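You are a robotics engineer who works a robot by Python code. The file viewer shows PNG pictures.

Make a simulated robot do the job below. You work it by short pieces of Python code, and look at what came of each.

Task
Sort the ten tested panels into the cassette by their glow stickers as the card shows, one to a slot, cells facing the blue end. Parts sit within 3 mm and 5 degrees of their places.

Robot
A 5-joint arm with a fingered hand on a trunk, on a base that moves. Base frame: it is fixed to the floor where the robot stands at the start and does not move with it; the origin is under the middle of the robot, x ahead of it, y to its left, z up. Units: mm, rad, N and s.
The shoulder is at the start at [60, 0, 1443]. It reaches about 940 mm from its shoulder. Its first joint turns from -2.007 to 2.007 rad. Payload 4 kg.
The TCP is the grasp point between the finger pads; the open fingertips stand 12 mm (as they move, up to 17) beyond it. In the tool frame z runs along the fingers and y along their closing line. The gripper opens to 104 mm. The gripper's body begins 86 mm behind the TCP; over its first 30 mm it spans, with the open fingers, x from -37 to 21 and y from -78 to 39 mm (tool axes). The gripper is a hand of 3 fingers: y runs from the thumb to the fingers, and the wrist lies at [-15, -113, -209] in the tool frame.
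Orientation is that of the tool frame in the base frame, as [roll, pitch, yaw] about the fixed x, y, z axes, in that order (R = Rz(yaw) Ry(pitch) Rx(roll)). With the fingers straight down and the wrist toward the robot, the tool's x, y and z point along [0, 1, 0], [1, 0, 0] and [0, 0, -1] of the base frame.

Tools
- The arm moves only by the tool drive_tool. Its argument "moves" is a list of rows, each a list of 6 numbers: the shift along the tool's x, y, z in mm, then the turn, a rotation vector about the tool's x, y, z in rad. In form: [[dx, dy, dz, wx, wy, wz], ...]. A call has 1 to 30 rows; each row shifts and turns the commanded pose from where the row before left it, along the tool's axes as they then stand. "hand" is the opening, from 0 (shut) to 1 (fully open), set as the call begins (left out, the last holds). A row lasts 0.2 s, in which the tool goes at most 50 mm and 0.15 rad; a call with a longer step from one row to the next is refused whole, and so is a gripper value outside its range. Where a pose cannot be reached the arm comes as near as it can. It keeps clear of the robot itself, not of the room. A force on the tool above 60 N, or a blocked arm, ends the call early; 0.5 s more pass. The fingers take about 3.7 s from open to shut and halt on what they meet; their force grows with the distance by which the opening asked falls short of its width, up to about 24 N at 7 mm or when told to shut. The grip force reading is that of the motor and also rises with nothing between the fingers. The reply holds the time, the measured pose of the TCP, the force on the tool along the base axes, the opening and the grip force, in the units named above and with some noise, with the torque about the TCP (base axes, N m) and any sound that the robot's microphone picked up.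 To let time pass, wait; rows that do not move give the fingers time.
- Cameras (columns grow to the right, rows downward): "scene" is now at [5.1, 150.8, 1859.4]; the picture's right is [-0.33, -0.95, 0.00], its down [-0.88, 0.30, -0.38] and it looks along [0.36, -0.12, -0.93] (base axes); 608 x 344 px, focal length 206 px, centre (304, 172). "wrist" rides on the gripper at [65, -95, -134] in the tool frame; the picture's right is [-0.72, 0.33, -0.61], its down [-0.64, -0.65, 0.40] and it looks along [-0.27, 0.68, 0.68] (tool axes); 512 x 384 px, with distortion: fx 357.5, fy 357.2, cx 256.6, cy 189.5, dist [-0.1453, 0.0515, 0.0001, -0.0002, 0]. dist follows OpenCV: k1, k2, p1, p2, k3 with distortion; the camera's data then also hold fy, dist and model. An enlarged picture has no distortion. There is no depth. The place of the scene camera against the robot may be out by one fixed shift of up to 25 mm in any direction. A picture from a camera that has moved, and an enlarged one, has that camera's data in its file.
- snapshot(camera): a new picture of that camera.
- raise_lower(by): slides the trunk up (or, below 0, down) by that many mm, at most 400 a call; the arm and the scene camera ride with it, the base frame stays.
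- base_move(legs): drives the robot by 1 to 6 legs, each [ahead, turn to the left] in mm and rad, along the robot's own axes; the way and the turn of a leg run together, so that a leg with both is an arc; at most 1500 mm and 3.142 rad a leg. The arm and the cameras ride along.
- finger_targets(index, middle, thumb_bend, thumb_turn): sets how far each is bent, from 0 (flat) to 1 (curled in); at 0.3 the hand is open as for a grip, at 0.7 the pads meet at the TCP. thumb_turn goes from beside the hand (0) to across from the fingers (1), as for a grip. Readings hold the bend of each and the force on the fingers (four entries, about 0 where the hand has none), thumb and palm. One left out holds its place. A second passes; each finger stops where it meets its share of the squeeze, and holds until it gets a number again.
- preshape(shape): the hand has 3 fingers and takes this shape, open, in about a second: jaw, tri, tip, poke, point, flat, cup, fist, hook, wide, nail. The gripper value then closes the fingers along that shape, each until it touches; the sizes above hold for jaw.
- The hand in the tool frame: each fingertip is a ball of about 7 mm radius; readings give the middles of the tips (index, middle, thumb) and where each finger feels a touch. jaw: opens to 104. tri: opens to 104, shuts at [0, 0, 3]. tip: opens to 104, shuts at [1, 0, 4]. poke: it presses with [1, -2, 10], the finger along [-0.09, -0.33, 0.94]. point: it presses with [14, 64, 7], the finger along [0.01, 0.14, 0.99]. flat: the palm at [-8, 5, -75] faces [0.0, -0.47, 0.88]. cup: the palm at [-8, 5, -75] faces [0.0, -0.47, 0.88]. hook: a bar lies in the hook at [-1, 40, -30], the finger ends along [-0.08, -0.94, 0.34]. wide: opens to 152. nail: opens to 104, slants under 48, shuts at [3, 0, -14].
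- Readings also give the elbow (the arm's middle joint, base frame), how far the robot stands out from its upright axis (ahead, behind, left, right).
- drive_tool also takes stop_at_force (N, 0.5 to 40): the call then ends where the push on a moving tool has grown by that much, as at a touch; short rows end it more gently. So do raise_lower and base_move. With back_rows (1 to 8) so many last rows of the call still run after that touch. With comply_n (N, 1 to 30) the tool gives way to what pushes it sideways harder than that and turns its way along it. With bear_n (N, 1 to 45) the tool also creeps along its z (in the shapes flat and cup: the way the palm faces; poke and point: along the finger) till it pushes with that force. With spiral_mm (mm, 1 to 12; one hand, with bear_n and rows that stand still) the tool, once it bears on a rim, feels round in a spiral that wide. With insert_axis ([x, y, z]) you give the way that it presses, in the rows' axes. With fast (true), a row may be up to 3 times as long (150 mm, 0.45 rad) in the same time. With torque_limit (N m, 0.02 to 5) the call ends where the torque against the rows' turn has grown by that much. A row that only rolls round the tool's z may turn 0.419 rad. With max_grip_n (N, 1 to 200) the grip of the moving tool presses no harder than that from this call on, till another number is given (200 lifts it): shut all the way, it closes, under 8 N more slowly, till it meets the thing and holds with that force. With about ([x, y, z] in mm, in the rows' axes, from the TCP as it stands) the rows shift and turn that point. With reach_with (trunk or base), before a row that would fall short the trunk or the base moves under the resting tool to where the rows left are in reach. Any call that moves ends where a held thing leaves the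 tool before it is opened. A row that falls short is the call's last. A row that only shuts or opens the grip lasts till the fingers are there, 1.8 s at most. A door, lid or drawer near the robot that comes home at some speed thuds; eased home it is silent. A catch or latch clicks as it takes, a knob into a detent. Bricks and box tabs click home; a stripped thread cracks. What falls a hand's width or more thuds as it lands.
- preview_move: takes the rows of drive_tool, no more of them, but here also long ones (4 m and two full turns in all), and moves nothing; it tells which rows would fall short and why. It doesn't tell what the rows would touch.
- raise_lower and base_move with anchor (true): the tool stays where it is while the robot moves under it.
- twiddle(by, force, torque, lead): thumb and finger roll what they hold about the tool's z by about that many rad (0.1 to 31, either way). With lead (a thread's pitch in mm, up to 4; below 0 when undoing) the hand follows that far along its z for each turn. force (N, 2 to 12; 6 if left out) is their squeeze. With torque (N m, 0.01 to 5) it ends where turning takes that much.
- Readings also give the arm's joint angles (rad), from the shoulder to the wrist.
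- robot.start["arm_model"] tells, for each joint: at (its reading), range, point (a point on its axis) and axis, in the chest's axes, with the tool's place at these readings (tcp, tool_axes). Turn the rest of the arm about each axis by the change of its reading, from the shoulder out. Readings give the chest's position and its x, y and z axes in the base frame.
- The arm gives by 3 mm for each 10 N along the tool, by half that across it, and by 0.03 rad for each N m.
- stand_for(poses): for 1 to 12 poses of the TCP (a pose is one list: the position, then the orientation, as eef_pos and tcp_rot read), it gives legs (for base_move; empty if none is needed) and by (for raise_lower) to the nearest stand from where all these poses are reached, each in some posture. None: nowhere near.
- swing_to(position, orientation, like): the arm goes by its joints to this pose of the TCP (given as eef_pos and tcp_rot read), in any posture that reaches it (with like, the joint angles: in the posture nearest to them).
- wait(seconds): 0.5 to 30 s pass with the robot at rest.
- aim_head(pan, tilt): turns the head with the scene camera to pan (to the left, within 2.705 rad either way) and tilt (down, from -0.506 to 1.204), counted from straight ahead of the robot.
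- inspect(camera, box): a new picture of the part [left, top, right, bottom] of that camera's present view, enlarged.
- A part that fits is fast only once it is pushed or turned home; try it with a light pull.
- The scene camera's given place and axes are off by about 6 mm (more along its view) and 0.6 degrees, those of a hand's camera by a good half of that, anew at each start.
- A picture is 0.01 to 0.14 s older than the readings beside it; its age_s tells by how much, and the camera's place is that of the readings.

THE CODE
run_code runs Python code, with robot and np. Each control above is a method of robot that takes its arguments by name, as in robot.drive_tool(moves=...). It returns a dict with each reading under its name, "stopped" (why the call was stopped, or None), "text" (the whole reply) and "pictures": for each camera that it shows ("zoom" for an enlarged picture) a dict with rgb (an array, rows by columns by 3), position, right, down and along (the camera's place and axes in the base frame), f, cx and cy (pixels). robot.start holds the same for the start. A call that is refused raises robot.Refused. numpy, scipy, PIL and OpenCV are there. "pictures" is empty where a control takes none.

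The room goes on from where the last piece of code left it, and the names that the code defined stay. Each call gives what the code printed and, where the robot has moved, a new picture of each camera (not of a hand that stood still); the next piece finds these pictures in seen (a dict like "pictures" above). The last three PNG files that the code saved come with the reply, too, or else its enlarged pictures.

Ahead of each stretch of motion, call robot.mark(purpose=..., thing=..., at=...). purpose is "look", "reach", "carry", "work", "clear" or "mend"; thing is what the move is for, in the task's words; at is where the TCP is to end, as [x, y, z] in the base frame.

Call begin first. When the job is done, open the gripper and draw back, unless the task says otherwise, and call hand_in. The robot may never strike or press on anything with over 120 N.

Request:
begin()

```text
The code runs in /workdir/runs/start0.
clock: 0.0
eef_pos: [138.2, 273.6, 956.5]
tcp_rot: [2.644, -0.046, 2.785]
force: [-0.2, 0.0, 0.0]
torque: [-0.03, 0.05, 0.0]
opening: 103.6
gripper_force: 0.1
shape: jaw
bend: [0.3, 0.3, 0.3, 0.97]
finger forces: [0.0, 0.0, 0.0, 0.0, 0.1, 0.0]
fingertips: [[6.3, 58.4, 3.0], [-10.6, 59.2, 4.0], [0.1, -59.5, 1.9]]
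joint angles: [-1.232, 1.752, 0.0, 2.244, 0.0, -2.0, 0.049]
elbow: [167.6, 307.1, 1344.6]
trunk travel left (down, up): [-956.0, 34.0]
robot x, y, heading: [-1.8, 1.2, 0.004]
stands out: [286.0, 286.0, 391.0, 326.0]
chest position: [-1.0, -0.3, 1443.2]
chest axes: [[1.0, 0.0, 0.0], [0.0, 1.0, -0.0002], [0.0, 0.0002, 1.0]]
head pan, tilt: [-0.332, 1.183]
at 0 s; pictures: scene, wrist
```

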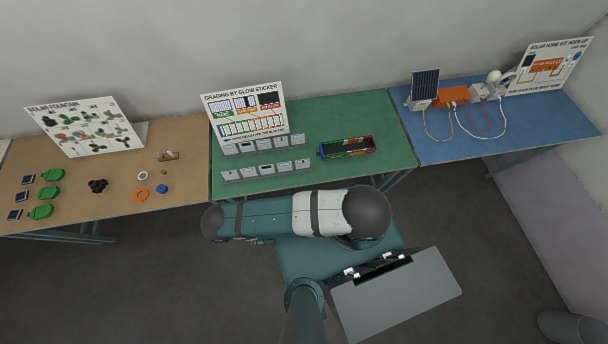

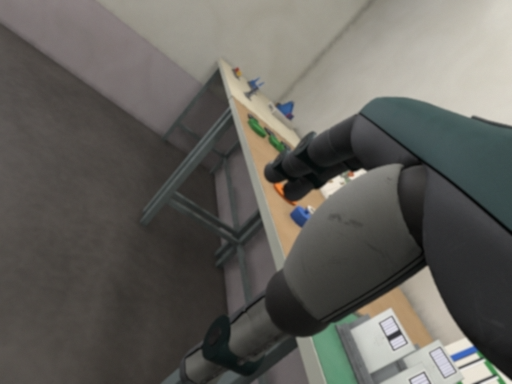

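```python
from PIL import Image
import json
print({k:(v if k!='pictures' else None) for k,v in robot.start.items()})
for k,v in robot.start['pictures'].items(): print(k,{a:b for a,b in v.items() if a!='rgb'})
r=robot.inspect(camera='scene',box=[190,75,300,150]); 
print({a:(b if a!='rgb' else b.shape) for a,b in r['pictures']['zoom'].items()})
r2=robot.inspect(camera='scene',box=[212,125,320,190]); 
r3=robot.inspect(camera='scene',box=[305,120,390,175]); 
```

```text
{'stopped': None, 'text': 'clock: 0.0\neef_pos: [138.2, 273.6, 956.5]\ntcp_rot: [2.644, -0.046, 2.785]\nforce: [-0.2, 0.0, 0.0]\ntorque: [-0.03, 0.05, 0.0]\nopening: 103.6\ngripper_force: 0.1\nshape: jaw\nbend: [0.3, 0.3, 0.3, 0.97]\nfinger forces: [0.0, 0.0, 0.0, 0.0, 0.1, 0.0]\nfingertips: [[6.3, 58.4, 3.0], [-10.6, 59.2, 4.0], [0.1, -59.5, 1.9]]\njoint angles: [-1.232, 1.752, 0.0, 2.244, 0.0, -2.0, 0.049]\nelbow: [167.6, 307.1, 1344.6]\ntrunk travel left (down, up): [-956.0, 34.0]\nrobot x, y, heading: [-1.8, 1.2, 0.004]\nstands out: [286.0, 286.0, 391.0, 326.0]\nchest position: [-1.0, -0.3, 1443.2]\nchest axes: [[1.0, 0.0, 0.0], [0.0, 1.0, -0.0002], [0.0, 0.0002, 1.0]]\nhead pan, tilt: [-0.332, 1.183]', 'clock': 0.0, 'eef_pos': [138.2, 273.6, 956.5], 'tcp_rot': [2.644, -0.046, 2.785], 'force': [-0.2, 0.0, 0.0], 'torque': [-0.03, 0.05, 0.0], 'opening': 103.6, 'gripper_force': 0.1, 'shape': 'jaw', 'bend': [0.3, 0.3, 0.3, 0.97], 'finger forces': [0.0, 0.0, 0.0, 0.0, 0.1, 0.0], 'fingertips': [[6.3, 58.4, 3.0], [-10.6, 59.2, 4.0], [0.1, -59.5, 1.9]], 'joint angles': [-1.232, 1.752, 0.0, 2.244, 0.0, -2.0, 0.049], 'elbow': [167.6, 307.1, 1344.6], 'trunk travel left (down, up)': [-956.0, 34.0], 'robot x, y, heading': [-1.8, 1.2, 0.004], 'stands out': [286.0, 286.0, 391.0, 326.0], 'chest position': [-1.0, -0.3, 1443.2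], 'chest axes': [[1.0, 0.0, 0.0], [0.0, 1.0, -0.0002], [0.0, 0.0002, 1.0]], 'head pan, tilt': [-0.332, 1.183], 'pictures': None, 'arm_model': {'at': [-1.23308, 1.75249, 0.0, 2.24537, 0.0, -2.0005, 0.04974], 'range': [[-1.95477, 1.95477], [-0.31416, 2.70526], [0.0, 0.0], [0.03491, 2.56563], [0.0, 0.0], [-2.00713, 2.00713], [-3.00197, 3.00197]], 'point': [[60.0, -0.3, -99.9], [60.0, -0.3, 0.1], [93.2, 94.2, -18.3], [168.4, 308.3, -98.0], [148.1, 250.5, -200.6], [87.7, 78.7, -358.6], [108.8, 138.8, -387.6]], 'axis': [[0.0, 0.0002, -1.0], [-0.9435, 0.3314, 0.0001], [0.0, 0.0, 0.0], [-0.9435, 0.3314, 0.0001], [0.0, 0.0, 0.0], [-0.9435, 0.3314, 0.0001], [0.3017, 0.859, -0.4135]], 'slides': [False, False, False, False, False, False, False], 'tcp': [138.1, 273.0, -487.4], 'tool_axes': [[-0.9355, 0.3504, 0.0453], [0.3284, 0.815, 0.4774], [0.1303, 0.4615, -0.8775]]}}
scene {'position': array([   5.1,  150.8, 1859.4]), 'right': array([-3.250e-01, -9.457e-01,  2.000e-04]), 'down': array([-0.8755,  0.3008, -0.3781]), 'along': array([ 0.3575, -0.123 , -0.9258]), 'f': 205.5, 'cx': 304.0, 'cy': 172.0, 'age_s': 0.032}
wrist {'position': array([  28.8,  155.3, 1031.8]), 'right': array([ 0.7005, -0.2693,  0.6608]), 'down': array([ 0.4382, -0.5687, -0.6962]), 'along': array([ 0.5632,  0.7773, -0.2803]), 'f': 357.5, 'cx': 256.6, 'cy': 189.5, 'fy': 357.2, 'dist': array([-1.453e-01,  5.150e-02,  1.000e-04, -2.000e-04,  0.000e+00]), 'model': 'radial', 'age_s': 0.024}
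{'position': array([   5.1,  150.8, 1859.4]), 'right': array([-3.250e-01, -9.457e-01,  2.000e-04]), 'down': array([-0.8755,  0.3008, -0.3781]), 'along': array([ 0.3575, -0.123 , -0.9258]), 'f': 942.7, 'cx': 574.6, 'cy': 444.9, 'age_s': 0.032, 'rgb': (344, 608, 3)}
at 0 s; pictures: 002_zoom.png, 003_zoom.png, 004_zoom.png
```

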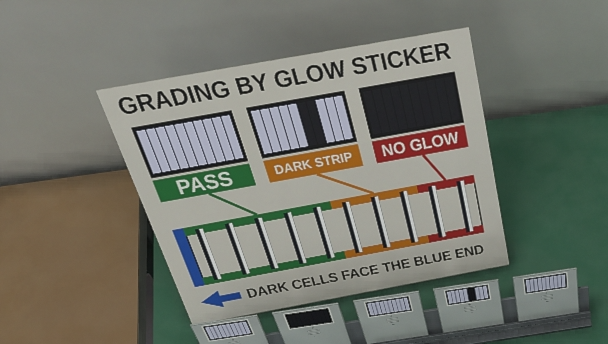

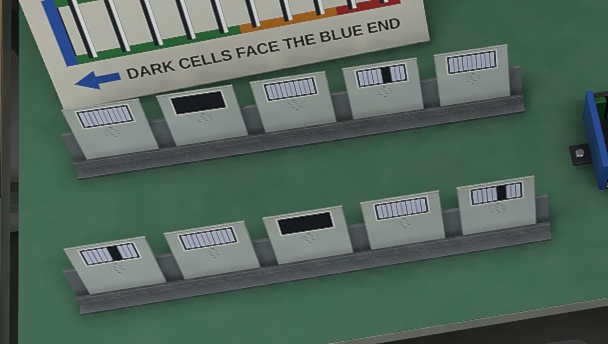

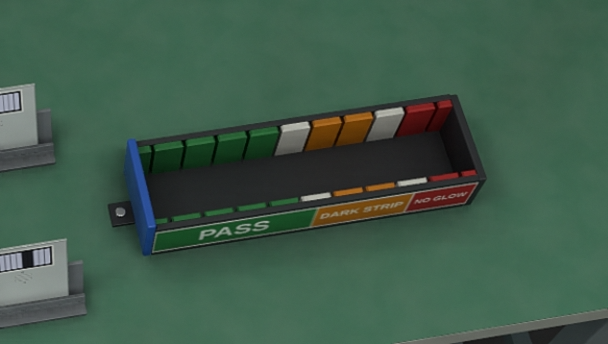

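```python
Z={}
def zoom(name,box,cam='scene',up=2):
    p=robot.inspect(camera=cam,box=box)['pictures']['zoom']; Z[name]=p
    im=Image.fromarray(p['rgb']); im=im.resize((im.width*up,im.height*up),Image.BICUBIC); im.save(name+'.png')
    print(name,{a:(b if a!='rgb' else b.shape) for a,b in p.items()})
    return p
zoom('a',[215,130,275,186]);zoom('b',[260,125,320,180]);zoom('c',[313,128,383,168])
```

```text
a {'position': array([   5.1,  150.8, 1859.4]), 'right': array([-3.250e-01, -9.457e-01,  2.000e-04]), 'down': array([-0.8755,  0.3008, -0.3781]), 'along': array([ 0.3575, -0.123 , -0.9258]), 'f': 1262.6, 'cx': 666.4, 'cy': 258.0, 'age_s': 0.032, 'rgb': (344, 608, 3)}
b {'position': array([   5.1,  150.8, 1859.4]), 'right': array([-3.250e-01, -9.457e-01,  2.000e-04]), 'down': array([-0.8755,  0.3008, -0.3781]), 'along': array([ 0.3575, -0.123 , -0.9258]), 'f': 1285.5, 'cx': 391.6, 'cy': 294.0, 'age_s': 0.032, 'rgb': (344, 608, 3)}
c {'position': array([   5.1,  150.8, 1859.4]), 'right': array([-3.250e-01, -9.457e-01,  2.000e-04]), 'down': array([-0.8755,  0.3008, -0.3781]), 'along': array([ 0.3575, -0.123 , -0.9258]), 'f': 1767.6, 'cx': -74.4, 'cy': 378.4, 'age_s': 0.032, 'rgb': (344, 608, 3)}
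at 0 s; pictures: a.png, b.png, c.png
```

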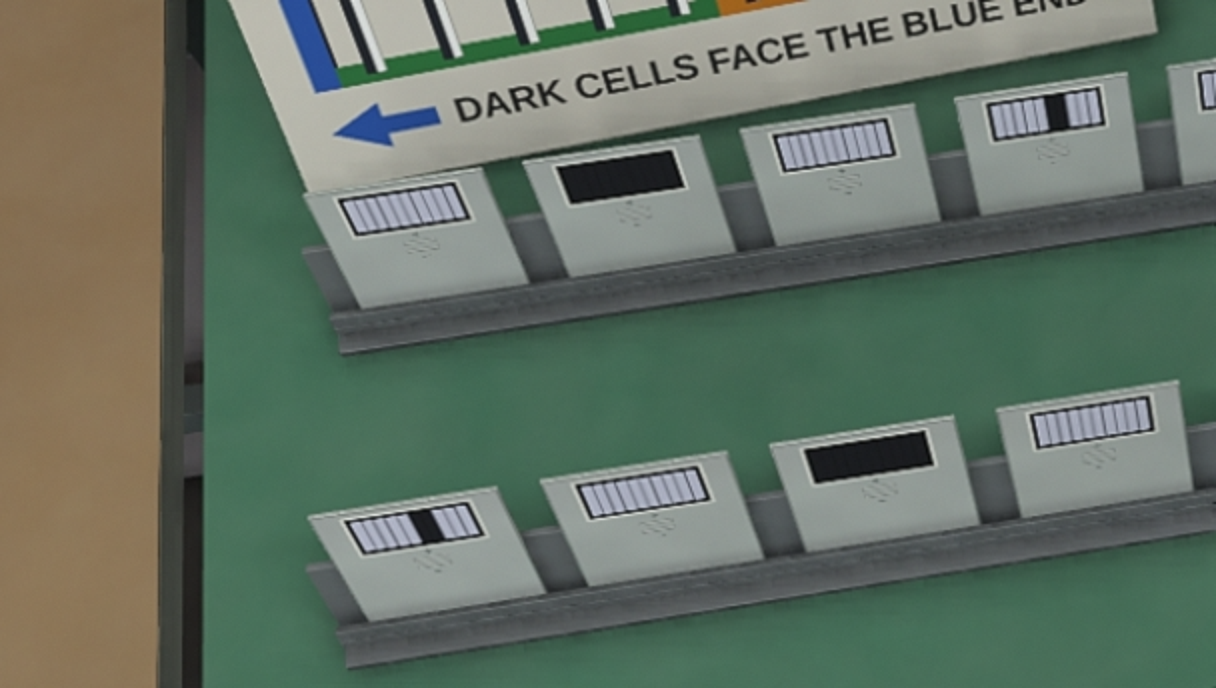

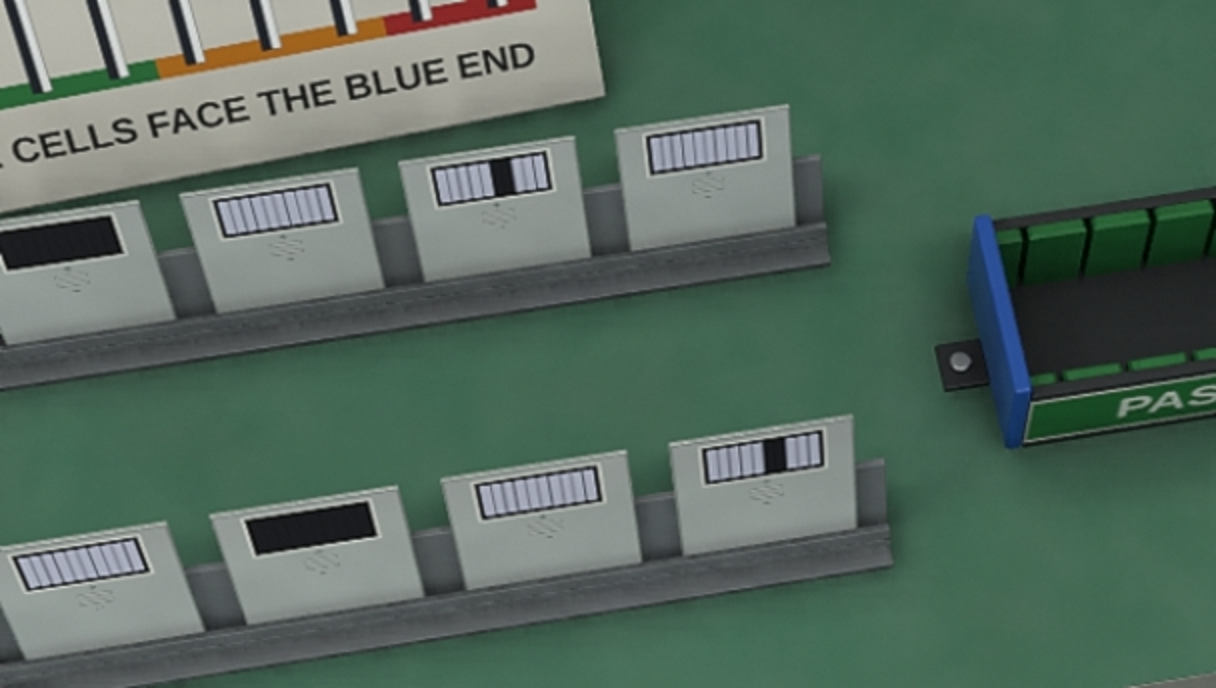

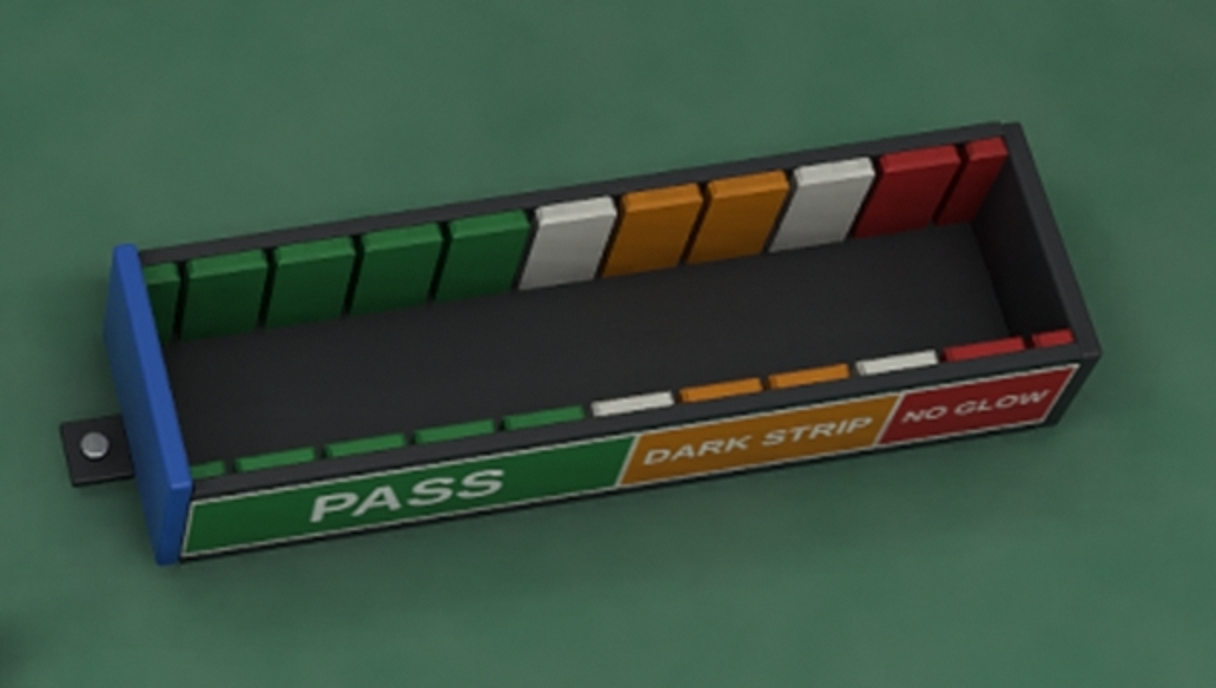

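```python
zoom('w',[320,280,460,384],cam='wrist')
zoom('t',[190,70,430,215])
zoom('t2',[200,170,500,344])
```

```text
w {'position': array([  28.8,  155.3, 1031.8]), 'right': array([ 0.7005, -0.2693,  0.6608]), 'down': array([ 0.4382, -0.5687, -0.6962]), 'along': array([ 0.5632,  0.7773, -0.2803]), 'f': 1149.3, 'cx': -202.4, 'cy': -295.3, 'age_s': 0.024, 'rgb': (384, 512, 3)}
t {'position': array([   5.1,  150.8, 1859.4]), 'right': array([-3.250e-01, -9.457e-01,  2.000e-04]), 'down': array([-0.8755,  0.3008, -0.3781]), 'along': array([ 0.3575, -0.123 , -0.9258]), 'f': 487.6, 'cx': 289.8, 'cy': 242.0, 'age_s': 0.032, 'rgb': (344, 608, 3)}
t2 {'position': array([   5.1,  150.8, 1859.4]), 'right': array([-3.250e-01, -9.457e-01,  2.000e-04]), 'down': array([-0.8755,  0.3008, -0.3781]), 'along': array([ 0.3575, -0.123 , -0.9258]), 'f': 406.3, 'cx': 213.1, 'cy': 4.0, 'age_s': 0.032, 'rgb': (344, 608, 3)}
at 0 s; pictures: w.png, t.png, t2.png
```

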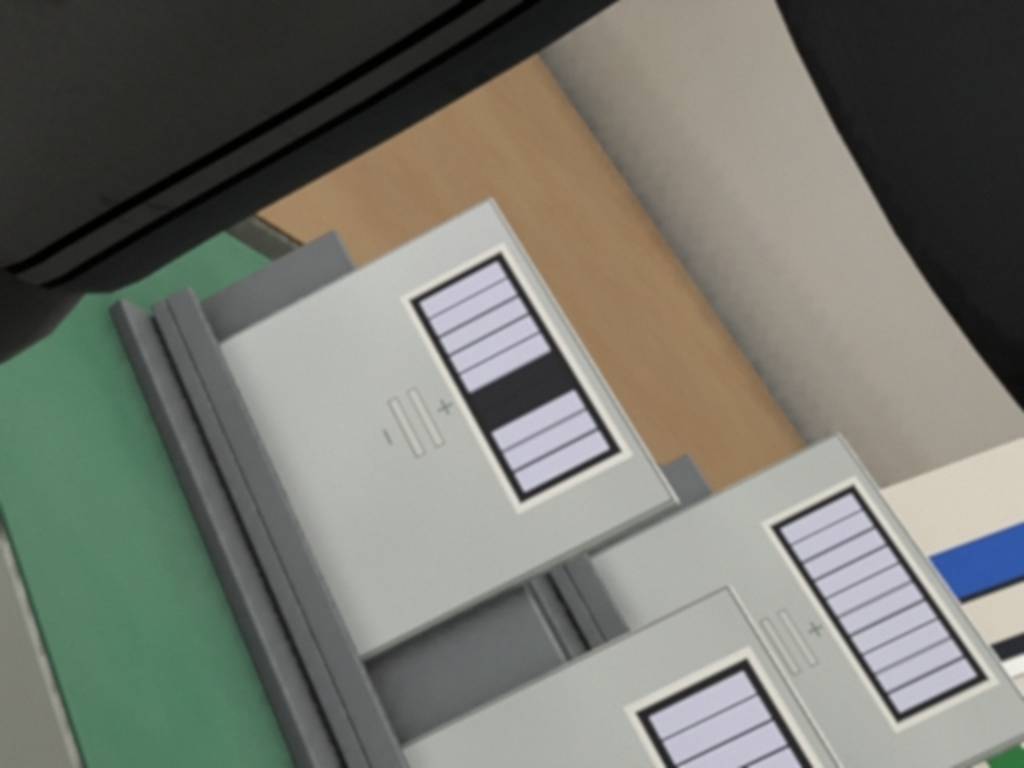

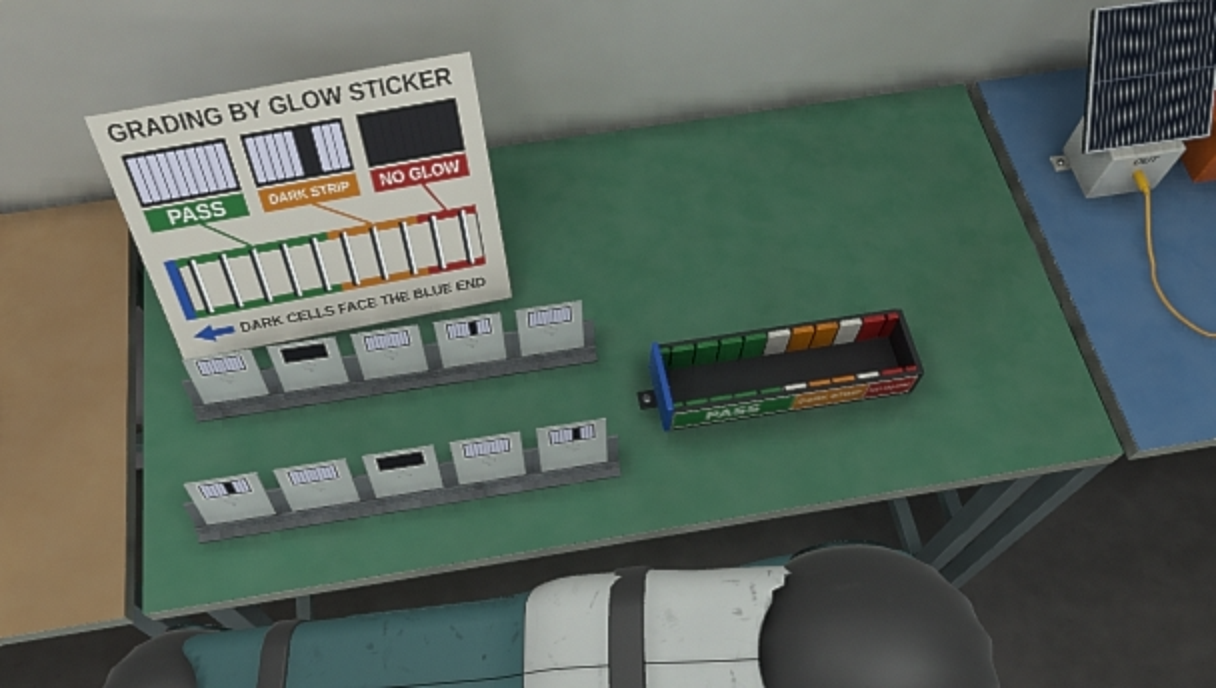

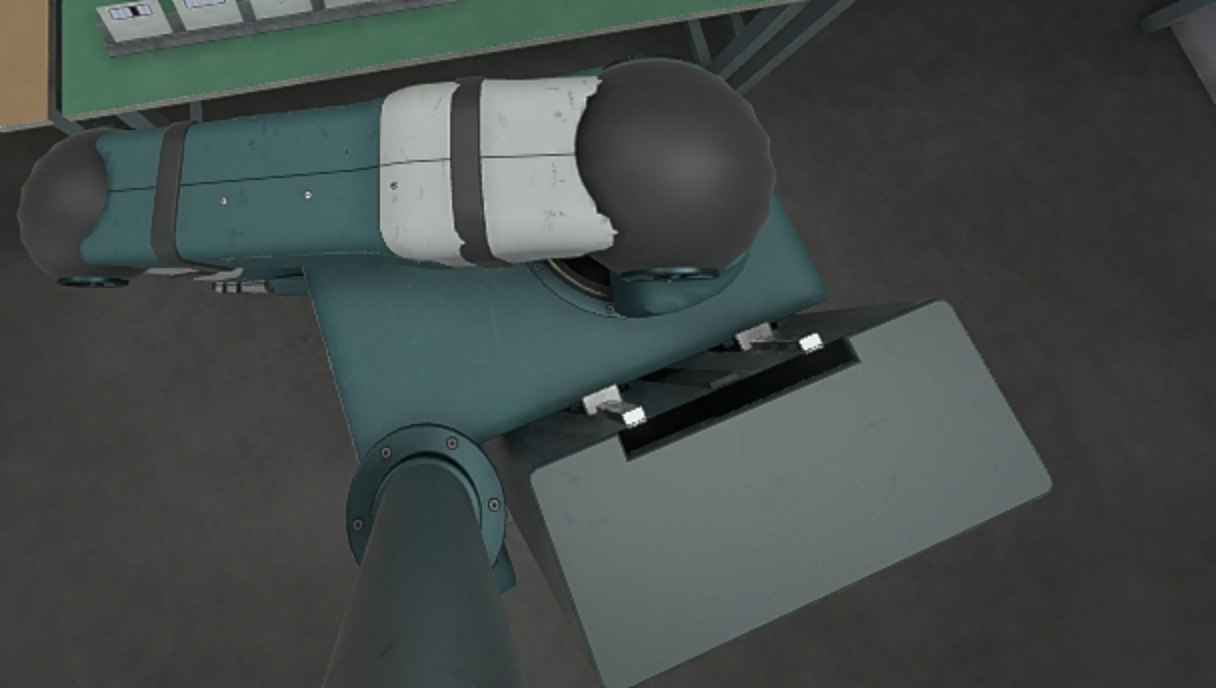

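```python
np.set_printoptions(precision=3,suppress=True,linewidth=160)
def ray(p,u,v,up=2):
    # u,v in upscaled picture px
    u=(u+0.5)/up-0.5; v=(v+0.5)/up-0.5
    d=np.array(p['along'])+np.array(p['right'])*(u-p['cx'])/p['f']+np.array(p['down'])*(v-p['cy'])/p.get('fy',p['f'])
    return np.array(p['position'],float),d/np.linalg.norm(d)
def tri(rs):
    A=np.zeros((3,3));b=np.zeros(3)
    for o,d in rs:
        M=np.eye(3)-np.outer(d,d);A+=M;b+=M@o
    x=np.linalg.solve(A,b)
    return x,[np.linalg.norm(np.cross(x-o,d)) for o,d in rs]
def onz(r,z):
    o,d=r; return o+d*(z-o[2])/d[2]
for nm,w,a in [('F1 TL',(490,200),(308,517)),('F1 TR',(675,501),(498,488)),('F2 TL',(727,588),(541,480)),('B1 TL',(838,434),(304,196)),('rack back top L',(334,232),(307,567)),('rack front L',(112,308),(348,668)),('F1 BL',(221,345),(369,620)),('F1 BR',(361,657),(547,593))]:
    print(nm,*tri([ray(Z['w'],*w),ray(Z['a'],*a)]))
```

```text
F1 TL [517.873 407.948 900.381] [np.float64(14.510386544047298), np.float64(14.510386544047313)]
F1 TR [502.472 332.586 901.648] [np.float64(12.557597988850384), np.float64(12.557597988850295)]
F2 TL [499.947 315.211 901.39 ] [np.float64(12.36148224835029), np.float64(12.361482248350296)]
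B1 TL [665.667 382.177 900.631] [np.float64(14.18185294599086), np.float64(14.181852945990878)]
rack back top L [513.195 421.696 867.449] [np.float64(14.703275042022018), np.float64(14.703275042021962)]
rack front L [484.194 425.621 822.652] [np.float64(15.51822934809379), np.float64(15.51822934809371)]
F1 BL [495.565 409.031 837.282] [np.float64(15.174412468861838), np.float64(15.174412468861602)]
F1 BR [479.705 334.737 839.313] [np.float64(13.291875798785581), np.float64(13.291875798785481)]
at 0 s; pictures: none, as the robot has not moved
```

```python
tops={'F1':('a',(308,517),(498,488)),'F2':('a',(541,480),(727,452)),'F3':('a',(770,445),(954,416)),'F4':('a',(997,409),(1179,381)),'F5':('b',(668,444),(853,415)),
'B1':('a',(304,196),(483,168)),'B2':('a',(523,161),(699,136)),'B3':('a',(740,129),(915,104)),'B4':('a',(955,98),(1128,73)),'B5':('b',(614,130),(789,104))}
for k,(n,a,b) in tops.items():
    A=onz(ray(Z[n],*a),901);B=onz(ray(Z[n],*b),901)
    print(k,(A+B)/2,np.linalg.norm(A-B),np.degrees(np.arctan2(*(A-B)[[0,1]])))
print('table')
for uv in [(146,612),(1122,452),(967,85),(140,225)]: print(onz(ray(Z['t'],*uv),822))
print('card bottom',onz(ray(Z['t'],511,297),822),onz(ray(Z['t'],185,358),822))
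print('cass bottom',[onz(ray(Z['c'],*uv),822) for uv in [(160,565),(1058,424)]])
print('cass top',[onz(ray(Z['c'],*uv),865) for uv in [(192,497),(1100,352),(1019,123),(138,253)]])
```

```text
F1 [505.239 382.83  901.   ] 77.3422228550474 9.360725009150672
F2 [490.405 289.393 901.   ] 76.59456801277982 9.4903617633618
F3 [475.356 196.123 901.   ] 76.70291442654806 9.0468700148442
F4 [460.402 102.554 901.   ] 76.72260759943045 9.280643963975647
F5 [445.38    9.386 901.   ] 77.5203399057294 9.100272556455787
B1 [655.584 357.662 901.   ] 76.87550121804254 8.575404250981517
B2 [641.318 264.822 901.   ] 76.38701388660004 9.529563147417417
B3 [626.291 171.499 901.   ] 76.78899968558578 9.47394810186388
B4 [610.963  78.322 901.   ] 76.7471684847977 9.36482219665319
B5 [596.431 -14.82  901.   ] 77.14847542005211 9.097055026867102
table
[417.482 509.564 822.   ]
[ 239.238 -597.388  822.   ]
[ 795.391 -685.525  822.   ]
[931.707 432.053 822.   ]
card bottom [672.519  12.388 822.   ] [718.213 412.422 822.   ]
cass bottom [array([ 436.9  , -103.429,  822.   ]), array([ 388.72 , -401.716,  822.   ])]
cass top [array([ 437.747, -110.753,  865.   ]), array([ 391.772, -403.004,  865.   ]), array([ 477.177, -416.281,  865.   ]), array([ 525.279, -125.784,  865.   ])]
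at 0 s; pictures: none, as the robot has not moved
```

```python
import time
zoom('w2',[120,60,340,384],cam='wrist')
zoom('t3',[0,170,260,290])
zoom('t4',[330,150,608,344])
```

```text
w2 {'position': array([  28.8,  155.3, 1031.8]), 'right': array([ 0.701, -0.269,  0.661]), 'down': array([ 0.438, -0.569, -0.696]), 'along': array([ 0.563,  0.777, -0.28 ]), 'f': 401.6, 'cx': 288.2, 'cy': 151.4, 'age_s': 0.024, 'rgb': (384, 512, 3)}
t3 {'position': array([   5.1,  150.8, 1859.4]), 'right': array([-0.325, -0.946,  0.   ]), 'down': array([-0.875,  0.301, -0.378]), 'along': array([ 0.357, -0.123, -0.926]), 'f': 480.6, 'cx': 710.9, 'cy': 36.4, 'age_s': 0.032, 'rgb': (344, 608, 3)}
t4 {'position': array([   5.1,  150.8, 1859.4]), 'right': array([-0.325, -0.946,  0.   ]), 'down': array([-0.875,  0.301, -0.378]), 'along': array([ 0.357, -0.123, -0.926]), 'f': 364.4, 'cx': 68.9, 'cy': 39.0, 'age_s': 0.032, 'rgb': (344, 608, 3)}
at 0 s; pictures: w2.png, t3.png, t4.png
```

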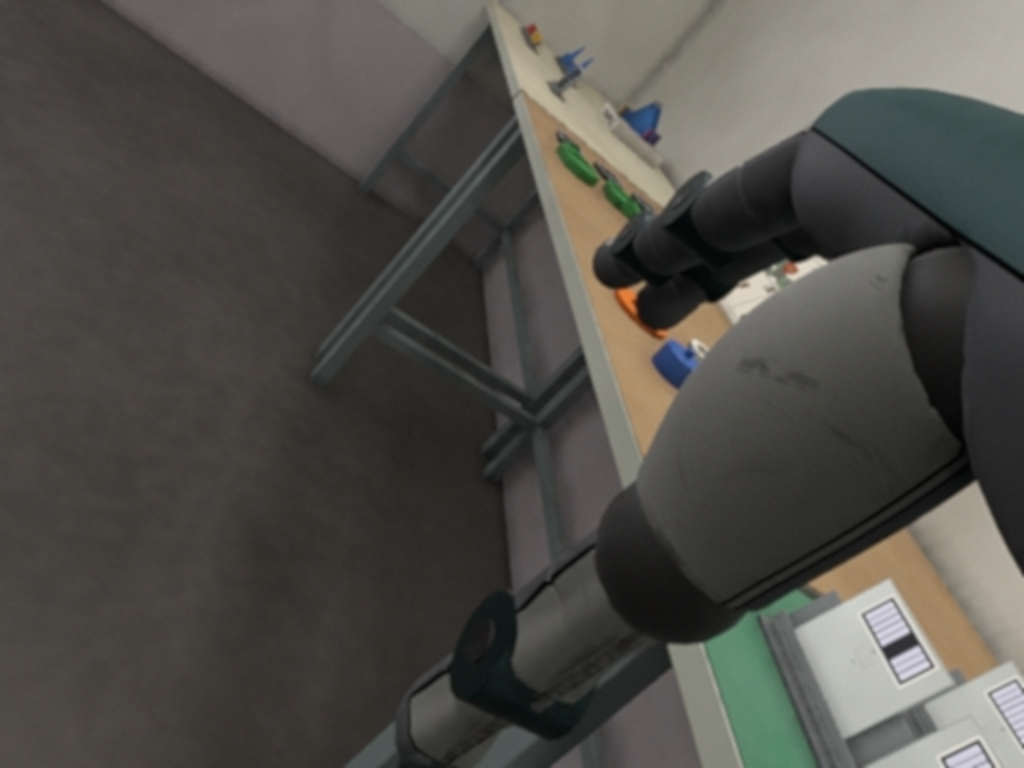

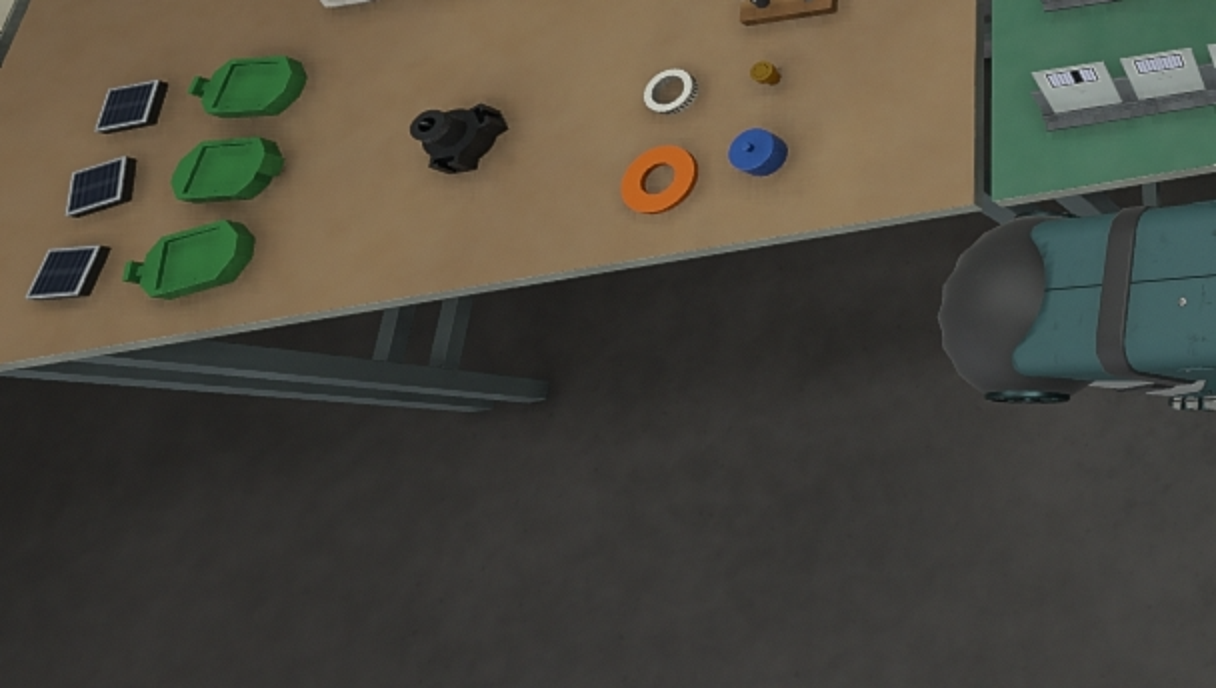

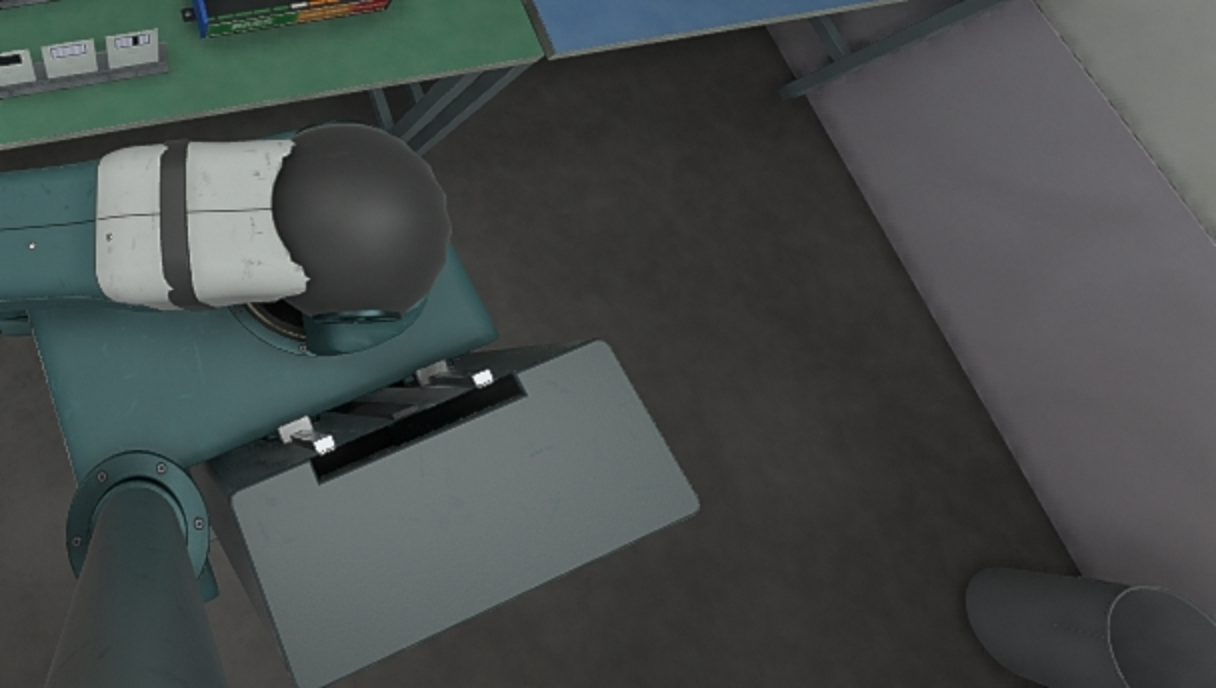

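```python
from scipy.spatial.transform import Rotation as Rot
from scipy.optimize import least_squares, minimize
psi=np.radians(-9.2)
def Rz(a): return Rot.from_rotvec([0,0,a]).as_matrix()
T2B=Rz(psi)
tb=lambda p:T2B.T@np.array(p)
print('carriage',[onz(ray(Z['t2'],*uv),1343) for uv in [(305,268),(358,450),(827,297),(778,195),(515,388)]])
for z in (1500,1550,1600): print('column',z,[onz(ray(Z['t2'],*uv),z) for uv in [(530,472),(942,298),(1055,488),(603,695)]])
print('shoulder',onz(ray(Z['t2'],676,163),1443),'elbow',onz(ray(Z['t2'],100,205),1344.6))
print('brown leg foot',[tb(onz(ray(Z['t3'],*uv),0)) for uv in [(548,382),(546,401),(490,411)]])
print('brown edge',[tb(onz(ray(Z['t3'],*uv),822)) for uv in [(0,364),(975,203),(992,200),(0,65),(25,0)]])
print('blue leg foot',[tb(onz(ray(Z['t4'],*uv),0)) for uv in [(780,88),(790,100)]])
zoom('l1',[365,160,425,200]);zoom('l2',[200,185,260,215]); zoom('l3',[225,225,285,260])
```

```text
carriage [array([  67.561,  207.392, 1343.   ]), array([ -36.303,  205.753, 1343.   ]), array([ -50.164,  -84.065, 1343.   ]), array([  13.292,  -85.244, 1343.   ]), array([ -35.511,  110.849, 1343.   ])]
column 1500 [array([ -52.581,  128.241, 1500.   ]), array([ -49.3  ,  -57.829, 1500.   ]), array([-123.3  ,  -60.918, 1500.   ]), array([-125.55 ,  129.425, 1500.   ])]
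column 1550 [array([ -44.556,  131.379, 1550.   ]), array([ -41.732,  -28.804, 1550.   ]), array([-105.436,  -31.463, 1550.   ]), array([-107.373,  132.399, 1550.   ])]
column 1600 [array([ -36.532,  134.518, 1600.   ]), array([ -34.164,    0.221, 1600.   ]), array([ -87.573,   -2.009, 1600.   ]), array([ -89.197,  135.373, 1600.   ])]
shoulder [  43.222    2.233 1443.   ] elbow [ 144.997  317.768 1344.6  ]
brown leg foot [array([ 396.056, 1716.401,    0.   ]), array([ 361.949, 1714.383,    0.   ]), array([ 361.215, 1812.247,    0.   ])]
brown edge [array([ 327.541, 1586.915,  822.   ]), array([329.652, 590.929, 822.   ]), array([329.913, 572.412, 822.   ]), array([ 690.749, 1715.206,  822.   ]), array([ 777.212, 1717.92 ,  822.   ])]
blue leg foot [array([  403.189, -1708.485,     0.   ]), array([  365.948, -1717.852,     0.   ])]
l1 {'position': array([   5.1,  150.8, 1859.4]), 'right': array([-0.325, -0.946,  0.   ]), 'down': array([-0.875,  0.301, -0.378]), 'along': array([ 0.357, -0.123, -0.926]), 'f': 1767.6, 'cx': -478.6, 'cy': 103.2, 'age_s': 0.032, 'rgb': (344, 608, 3)}
l2 {'position': array([   5.1,  150.8, 1859.4]), 'right': array([-0.325, -0.946,  0.   ]), 'down': array([-0.875,  0.301, -0.378]), 'along': array([ 0.357, -0.123, -0.926]), 'f': 2082.7, 'cx': 1053.9, 'cy': -111.7, 'age_s': 0.032, 'rgb': (344, 608, 3)}
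l3 {'position': array([   5.1,  150.8, 1859.4]), 'right': array([-0.325, -0.946,  0.   ]), 'down': array([-0.875,  0.301, -0.378]), 'along': array([ 0.357, -0.123, -0.926]), 'f': 2020.1, 'cx': 785.6, 'cy': -520.9, 'age_s': 0.032, 'rgb': (344, 608, 3)}
at 0 s; pictures: l1.png, l2.png, l3.png
```

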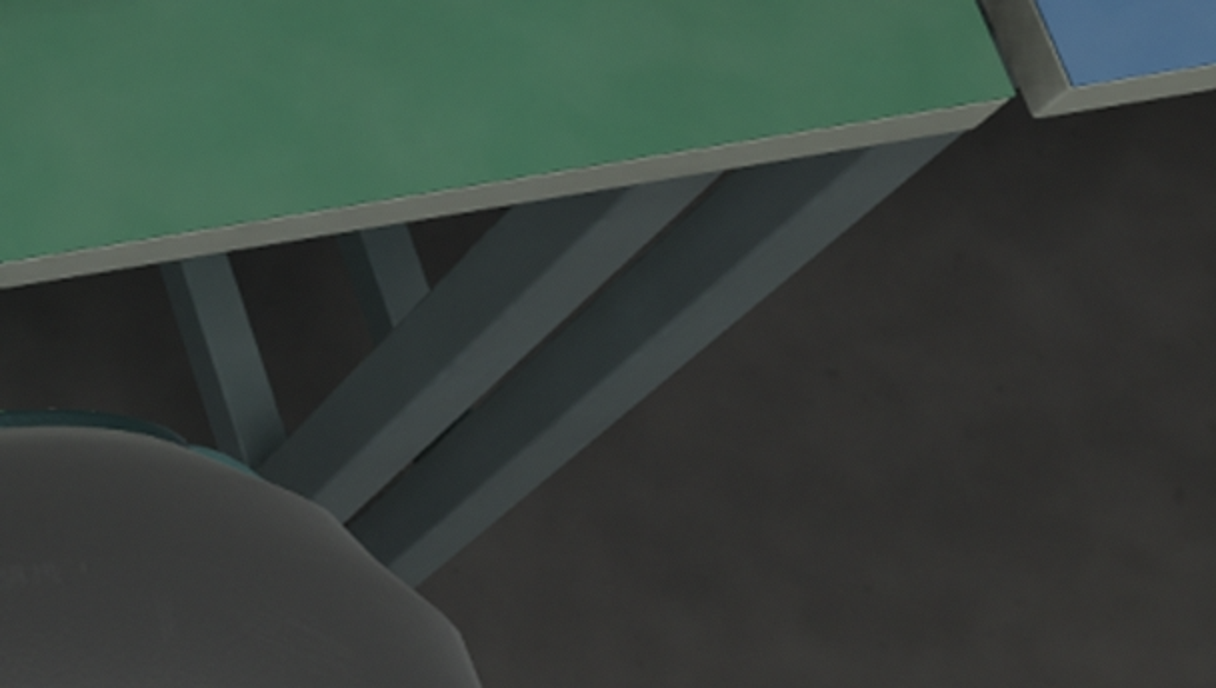

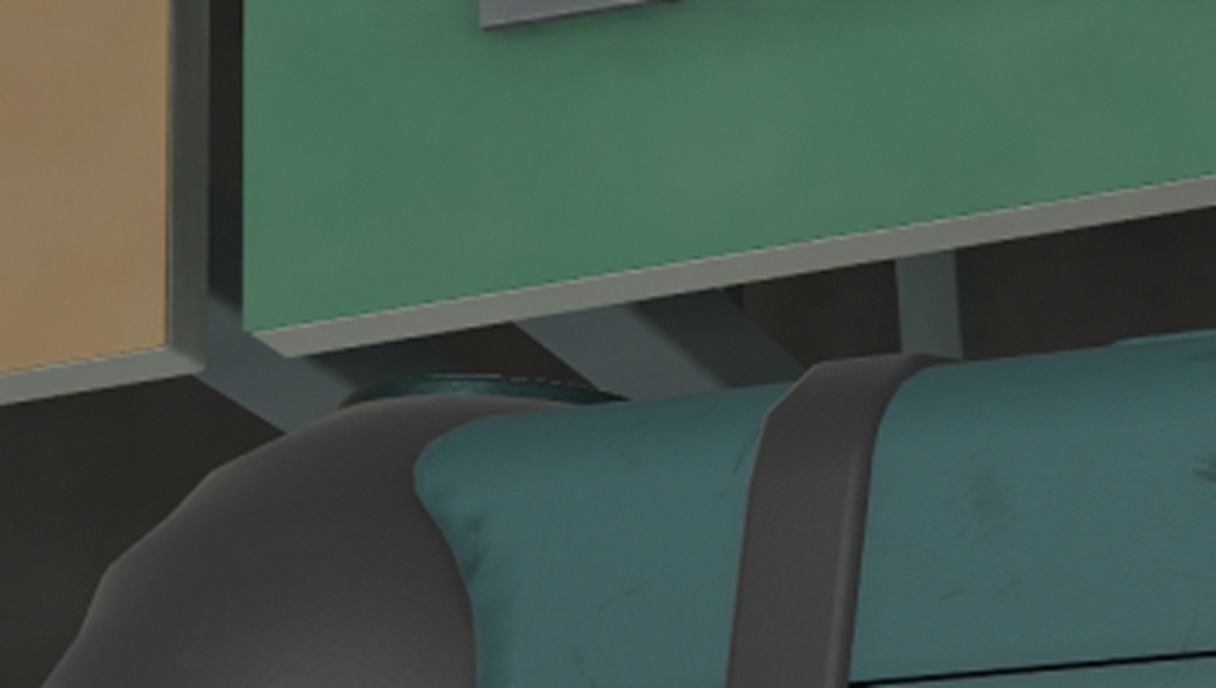

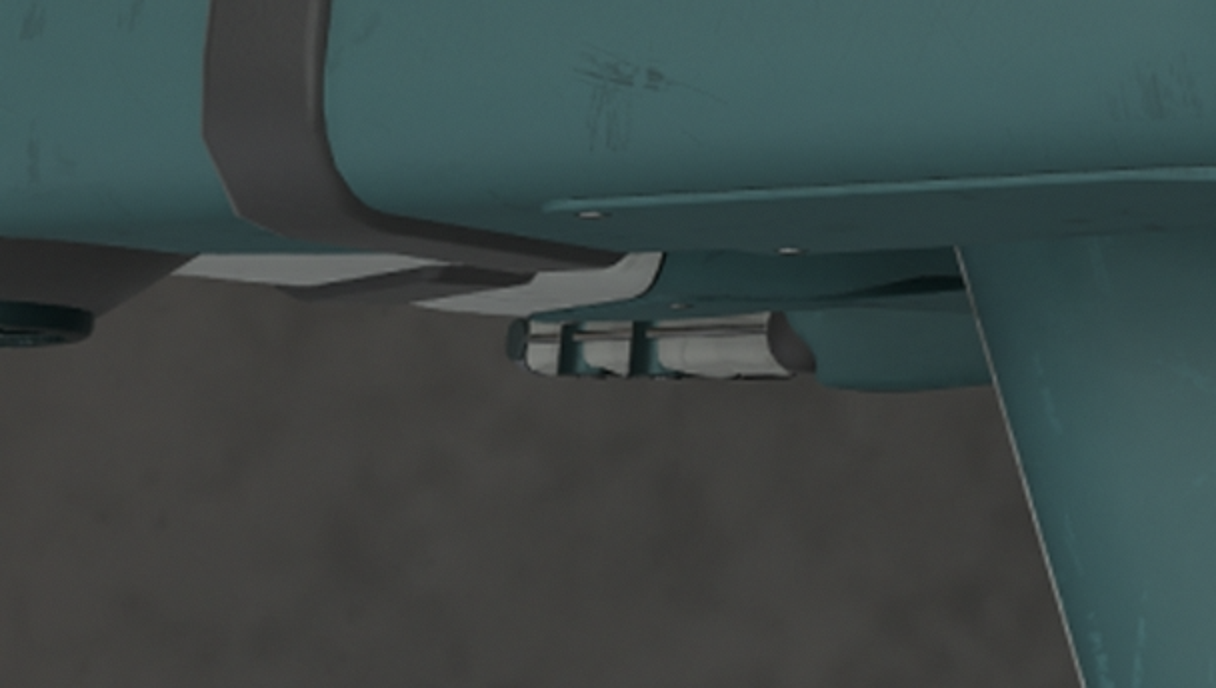

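```python
def onu(r,u):
    o,d=r;o=tb(o);d=tb(d);return o+d*(u-o[0])/d[0]
print('right leg inner-front edge',[onu(ray(Z['l1'],*uv),362) for uv in [(630,187),(312,498)]])
print('left leg inner-front edge',[onu(ray(Z['l2'],*uv),362) for uv in [(620,305),(730,388)]])
AM=robot.start['arm_model']
J=[0,1,3,5,6]
at=np.array(AM['at'])[J];PT=np.array(AM['point'])[J];AX=np.array(AM['axis'])[J];AX/=np.linalg.norm(AX,axis=1)[:,None]
R0=Rot.from_matrix(np.array(AM['tool_axes']).T).as_matrix();p0=np.array(AM['tcp'])
RNG=np.array(AM['range'])[J]
def fk(q,pts=False):
    R=np.eye(3);t=np.zeros(3);P=[]
    for i in range(5):
        P.append(R@PT[i]+t)
        Ri=Rot.from_rotvec(AX[i]*(q[i]-at[i])).as_matrix()
        t=t+R@(PT[i]-Ri@PT[i]);R=R@Ri
    if pts: return R@R0,R@p0+t,P
    return R@R0,R@p0+t
rpy=lambda e:Rot.from_euler('xyz',e).as_matrix()
print(R0,rpy(robot.start['tcp_rot']))
aT=R0.T@AX[4];wT=R0.T@(PT[3]-p0);print(aT,wT)
print(fk([0,0,0,0,0],True))
print(fk([0,np.pi/2,0,0,0],True))
```

```text
right leg inner-front edge [array([ 362.   , -491.57 ,  692.333]), array([ 362.   , -502.726,  318.05 ])]
left leg inner-front edge [array([362.   , 518.993, 690.797]), array([362.   , 517.78 , 591.276])]
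[[-0.936  0.328  0.13 ]
 [ 0.35   0.815  0.461]
 [ 0.045  0.477 -0.878]] [[-0.936  0.327  0.129]
 [ 0.349  0.816  0.461]
 [ 0.046  0.477 -0.878]]
[0.    0.602 0.799] [ -15.093 -113.418 -209.262]
(array([[ 0.   , -0.799,  0.602],
       [ 1.   , -0.   , -0.   ],
       [ 0.   ,  0.602,  0.799]]), array([ 95.486,  14.567, 929.517]), [array([ 60. ,  -0.3, -99.9]), array([60.019, -0.313,  0.1  ]), array([ 97.465,  -0.41 , 339.52 ]), array([ 60.145,  -0.466, 694.13 ]), array([ 60.206,  -0.476, 764.117])])
(array([[ 0.   ,  0.602,  0.799],
       [ 1.   , -0.   ,  0.   ],
       [ 0.   ,  0.799, -0.602]]), array([989.434,  14.732, -35.363]), [array([ 60. ,  -0.3, -99.9]), array([60.019, -0.313,  0.1  ]), array([399.439,  -0.343, -37.346]), array([754.049,  -0.35 ,  -0.026]), array([824.036,  -0.349,  -0.087])])
at 0 s; pictures: none, as the robot has not moved
```

```python
import cv2
for i in range(4):
    s=robot.snapshot(camera='wrist'); print([k for k in s.keys()][:30] if i==0 else '',s['pictures']['wrist']['position'],s['pictures']['wrist']['along'].tolist(),s.get('eef_pos'))
L1=np.hypot(339.42,37.446);o1=np.arctan2(37.446,339.42);L2=np.hypot(354.61,37.32);o2=-np.arctan2(37.32,354.61)
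def two_link(r,dz):
    D=np.hypot(r,dz); c=(D*D-L1*L1-L2*L2)/(2*L1*L2); e=np.arccos(np.clip(c,-1,1))
    t1=np.arctan2(r,dz)%(2*np.pi)-np.arctan2(L2*np.sin(e),L1+L2*np.cos(e))
    q2=t1-o1; q4=t1+e-o2-q2
    return q2,q4
wrap=lambda a:(a+np.pi)%(2*np.pi)-np.pi
def ik(R,p,flip):
    # chest frame; returns q and lateral miss
    w=p+R@wT-np.array([60,-0.3,0.1]);a=R@aT
    ph=wrap(np.arctan2(a[1],a[0])+(np.pi if flip else 0))
    e=np.array([np.cos(ph),np.sin(ph),0]);lat=-np.sin(ph)*w[0]+np.cos(ph)*w[1]
    q2,q4=two_link(w@e,w[2]); q6=np.arctan2(a@e,a[2])%(2*np.pi)-q2-q4
    Rk,_=fk([-ph,q2,q4,q6,0]); q7=Rot.from_matrix(Rk.T@R).as_rotvec()@aT
    return np.array([-ph,q2,q4,q6,q7]),lat
def Rgrasp(n,d,beta):
    l=np.cross(n,d); z=np.cos(beta)*d+np.sin(beta)*l
    return np.column_stack([np.cross(n,z),n,z])
lam=np.radians(20)
def Rpick(beta): return T2B@Rgrasp(np.array([np.cos(lam),0,-np.sin(lam)]),np.array([-np.sin(lam),0,-np.cos(lam)]),beta)
def Rplace(beta): return T2B@Rgrasp(np.array([0,1.,0]),np.array([0,0,-1.]),beta)
for b in (15,20,25,30,35,40,45):
    qa,_=ik(T2B.T@Rpick(np.radians(b)),np.array([260,220,-550]),False);qb,_=ik(T2B.T@Rplace(np.radians(b)),np.array([260,-280,-550]),True)
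    print(b,np.degrees(qa),np.degrees(qb),tb(Rpick(np.radians(b))@wT),tb(Rplace(np.radians(b))@wT))
```

```text
['stopped', 'text', 'taken', 'pictures'] [  28.8  155.3 1031.8] [0.5632, 0.7773, -0.2803] None
 [  28.8  155.3 1031.8] [0.5632, 0.7773, -0.2803] None
 [  28.8  155.3 1031.8] [0.5632, 0.7773, -0.2803] None
 [  28.8  155.3 1031.8] [0.5632, 0.7773, -0.2803] None
15 [-34.42   82.066 124.066 -47.582  41.682] [  71.043   86.287   80.402   52.829 -155.997] [-38.782 -68.74  225.062] [  68.74  -113.418  198.225]
20 [-41.492  83.816 124.146 -52.311  51.211] [  65.587   88.565   75.052   57.751 -148.831] [-41.089 -85.755 218.723] [  85.755 -113.418  191.48 ]
25 [-46.711  86.176 124.373 -58.174  58.914] [  60.714   91.16    69.604   62.866 -142.225] [ -43.894 -102.117  211.015] [ 102.117 -113.418  183.277]
30 [-50.519  88.968 124.366 -64.489  65.245] [  56.434   94.09    63.929   68.22  -136.183] [ -47.177 -117.702  201.997] [ 117.702 -113.418  173.68 ]
35 [-53.275  92.048 123.955 -70.859  70.567] [  52.722   97.417   57.828   73.896 -130.672] [ -50.911 -132.391  191.736] [ 132.391 -113.418  162.76 ]
40 [-55.24   95.298 123.08  -77.05   75.153] [  49.534  101.266   50.988   80.026 -125.641] [ -55.069 -146.073  180.311] [ 146.073 -113.418  150.602]
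45 [-56.601  98.625 121.738 -82.929  79.196] [  46.82   105.908   42.83    86.878 -121.032] [ -59.62  -158.643  167.809] [ 158.643 -113.418  137.298]
at 0 s; pictures: none, as the robot has not moved
```

```python
ST={'last':robot.start}
LOG=[]
def upd(r,tag=''):
    ST['last']=r; LOG.append((tag,{k:v for k,v in r.items() if k!='pictures'})); return r
def chest(r=None):
    r=r or ST['last']; return Rot.from_matrix(np.array(r['chest axes']).T).as_matrix(),np.array(r['chest position'],float)
def cur(r=None):
    r=r or ST['last']; return rpy(r['tcp_rot']),np.array(r['eef_pos'],float)
def curq(r=None): return np.array((r or ST['last'])['joint angles'])[J]
def fkb(q,C=None):
    Rc,pc=C or chest();R,p=fk(q);return Rc@R,Rc@p+pc
def rows_from(poses,start):
    R,p=start;rows=[]
    for R2,p2 in poses:
        rows.append([*map(float,R.T@(p2-p)),*map(float,Rot.from_matrix(R.T@R2).as_rotvec())]);R,p=R2,p2
    return rows
def qfrom(ph,r,dz,pitch,roll):
    q2,q4=two_link(r,dz);return np.array([-ph,q2,q4,pitch-q2-q4,roll])
def show(r):
    print({k:r.get(k) for k in ['stopped','clock','eef_pos','tcp_rot','force','torque','opening','gripper_force','finger forces','fingertips','joint angles','robot x, y, heading','chest position']},'hd',round(float(np.degrees(np.arctan2(r['chest axes'][0][1],r['chest axes'][0][0]))),2))
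w0=robot.start['pictures']['wrist'];Rs,ps=cur(robot.start)
RcamT=Rs.T@np.column_stack([w0['right'],w0['down'],w0['along']]);pcamT=Rs.T@(w0['position']-ps);print(RcamT.T,pcamT)
def wproj(R,p,X):
    c=(R@RcamT).T@(np.array(X)-p-R@pcamT);return np.array([256.6+357.5*c[0]/c[2],189.5+357.2*c[1]/c[2]])
qw=qfrom(np.radians(45),130,-270,np.radians(155),np.radians(65))
R,p=fkb(qw);print(np.degrees(qw),p,tb(p))
for X in [(286,0,300),(202,202,300),(0,286,300),(286,326,300),(0,326,100),(510,285,900),(525,378,900),(465,5,900)]: print(X,wproj(R,p,X))
q0=curq()
poses=[fkb(q0+(qw-q0)*(0.5-0.5*np.cos(np.pi*t))) for t in np.linspace(0,1,17)[1:]]
rows=rows_from(poses,cur());print(np.abs(np.array(rows)).max(0),max(np.linalg.norm(r[3:]) for r in rows))
print(robot.preview_move(moves=rows)['text'])
```

```text
[[-0.719  0.325 -0.614]
 [-0.641 -0.652  0.405]
 [-0.269  0.685  0.677]] [  64.619  -96.413 -134.767]
[-45.     80.782 141.515 -67.296  65.   ] [193.315 187.97  959.426] [160.775 216.459 959.426]
(286, 0, 300) [313.494 283.164]
(202, 202, 300) [218.71  293.123]
(0, 286, 300) [148.062 379.197]
(286, 326, 300) [179.091 240.879]
(0, 326, 100) [147.345 360.486]
(510, 285, 900) [241.412 -88.134]
(525, 378, 900) [ 153.202 -127.681]
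(465, 5, 900) [522.587  37.787]
[9.291 1.378 6.194 0.047 0.031 0.149] 0.15684230606092905
would fall short: row 3, 4, 5, 6, 7, 8, 9, 10, 11, 12, 13, 14, 15, 16 (row 3: the arm would meet the robot's body; short by 4.0 mm and 0.07 rad; no clear posture reaches the last pose from here; with reach_with the robot looks for a place from which the rows are in reach)
fingertips at the last pose, as now bent (base frame): [[246.0, 187.0, 935.0], [242.0, 173.0, 928.0], [139.0, 195.0, 981.0]]
at 0 s; pictures: scene, wrist
```

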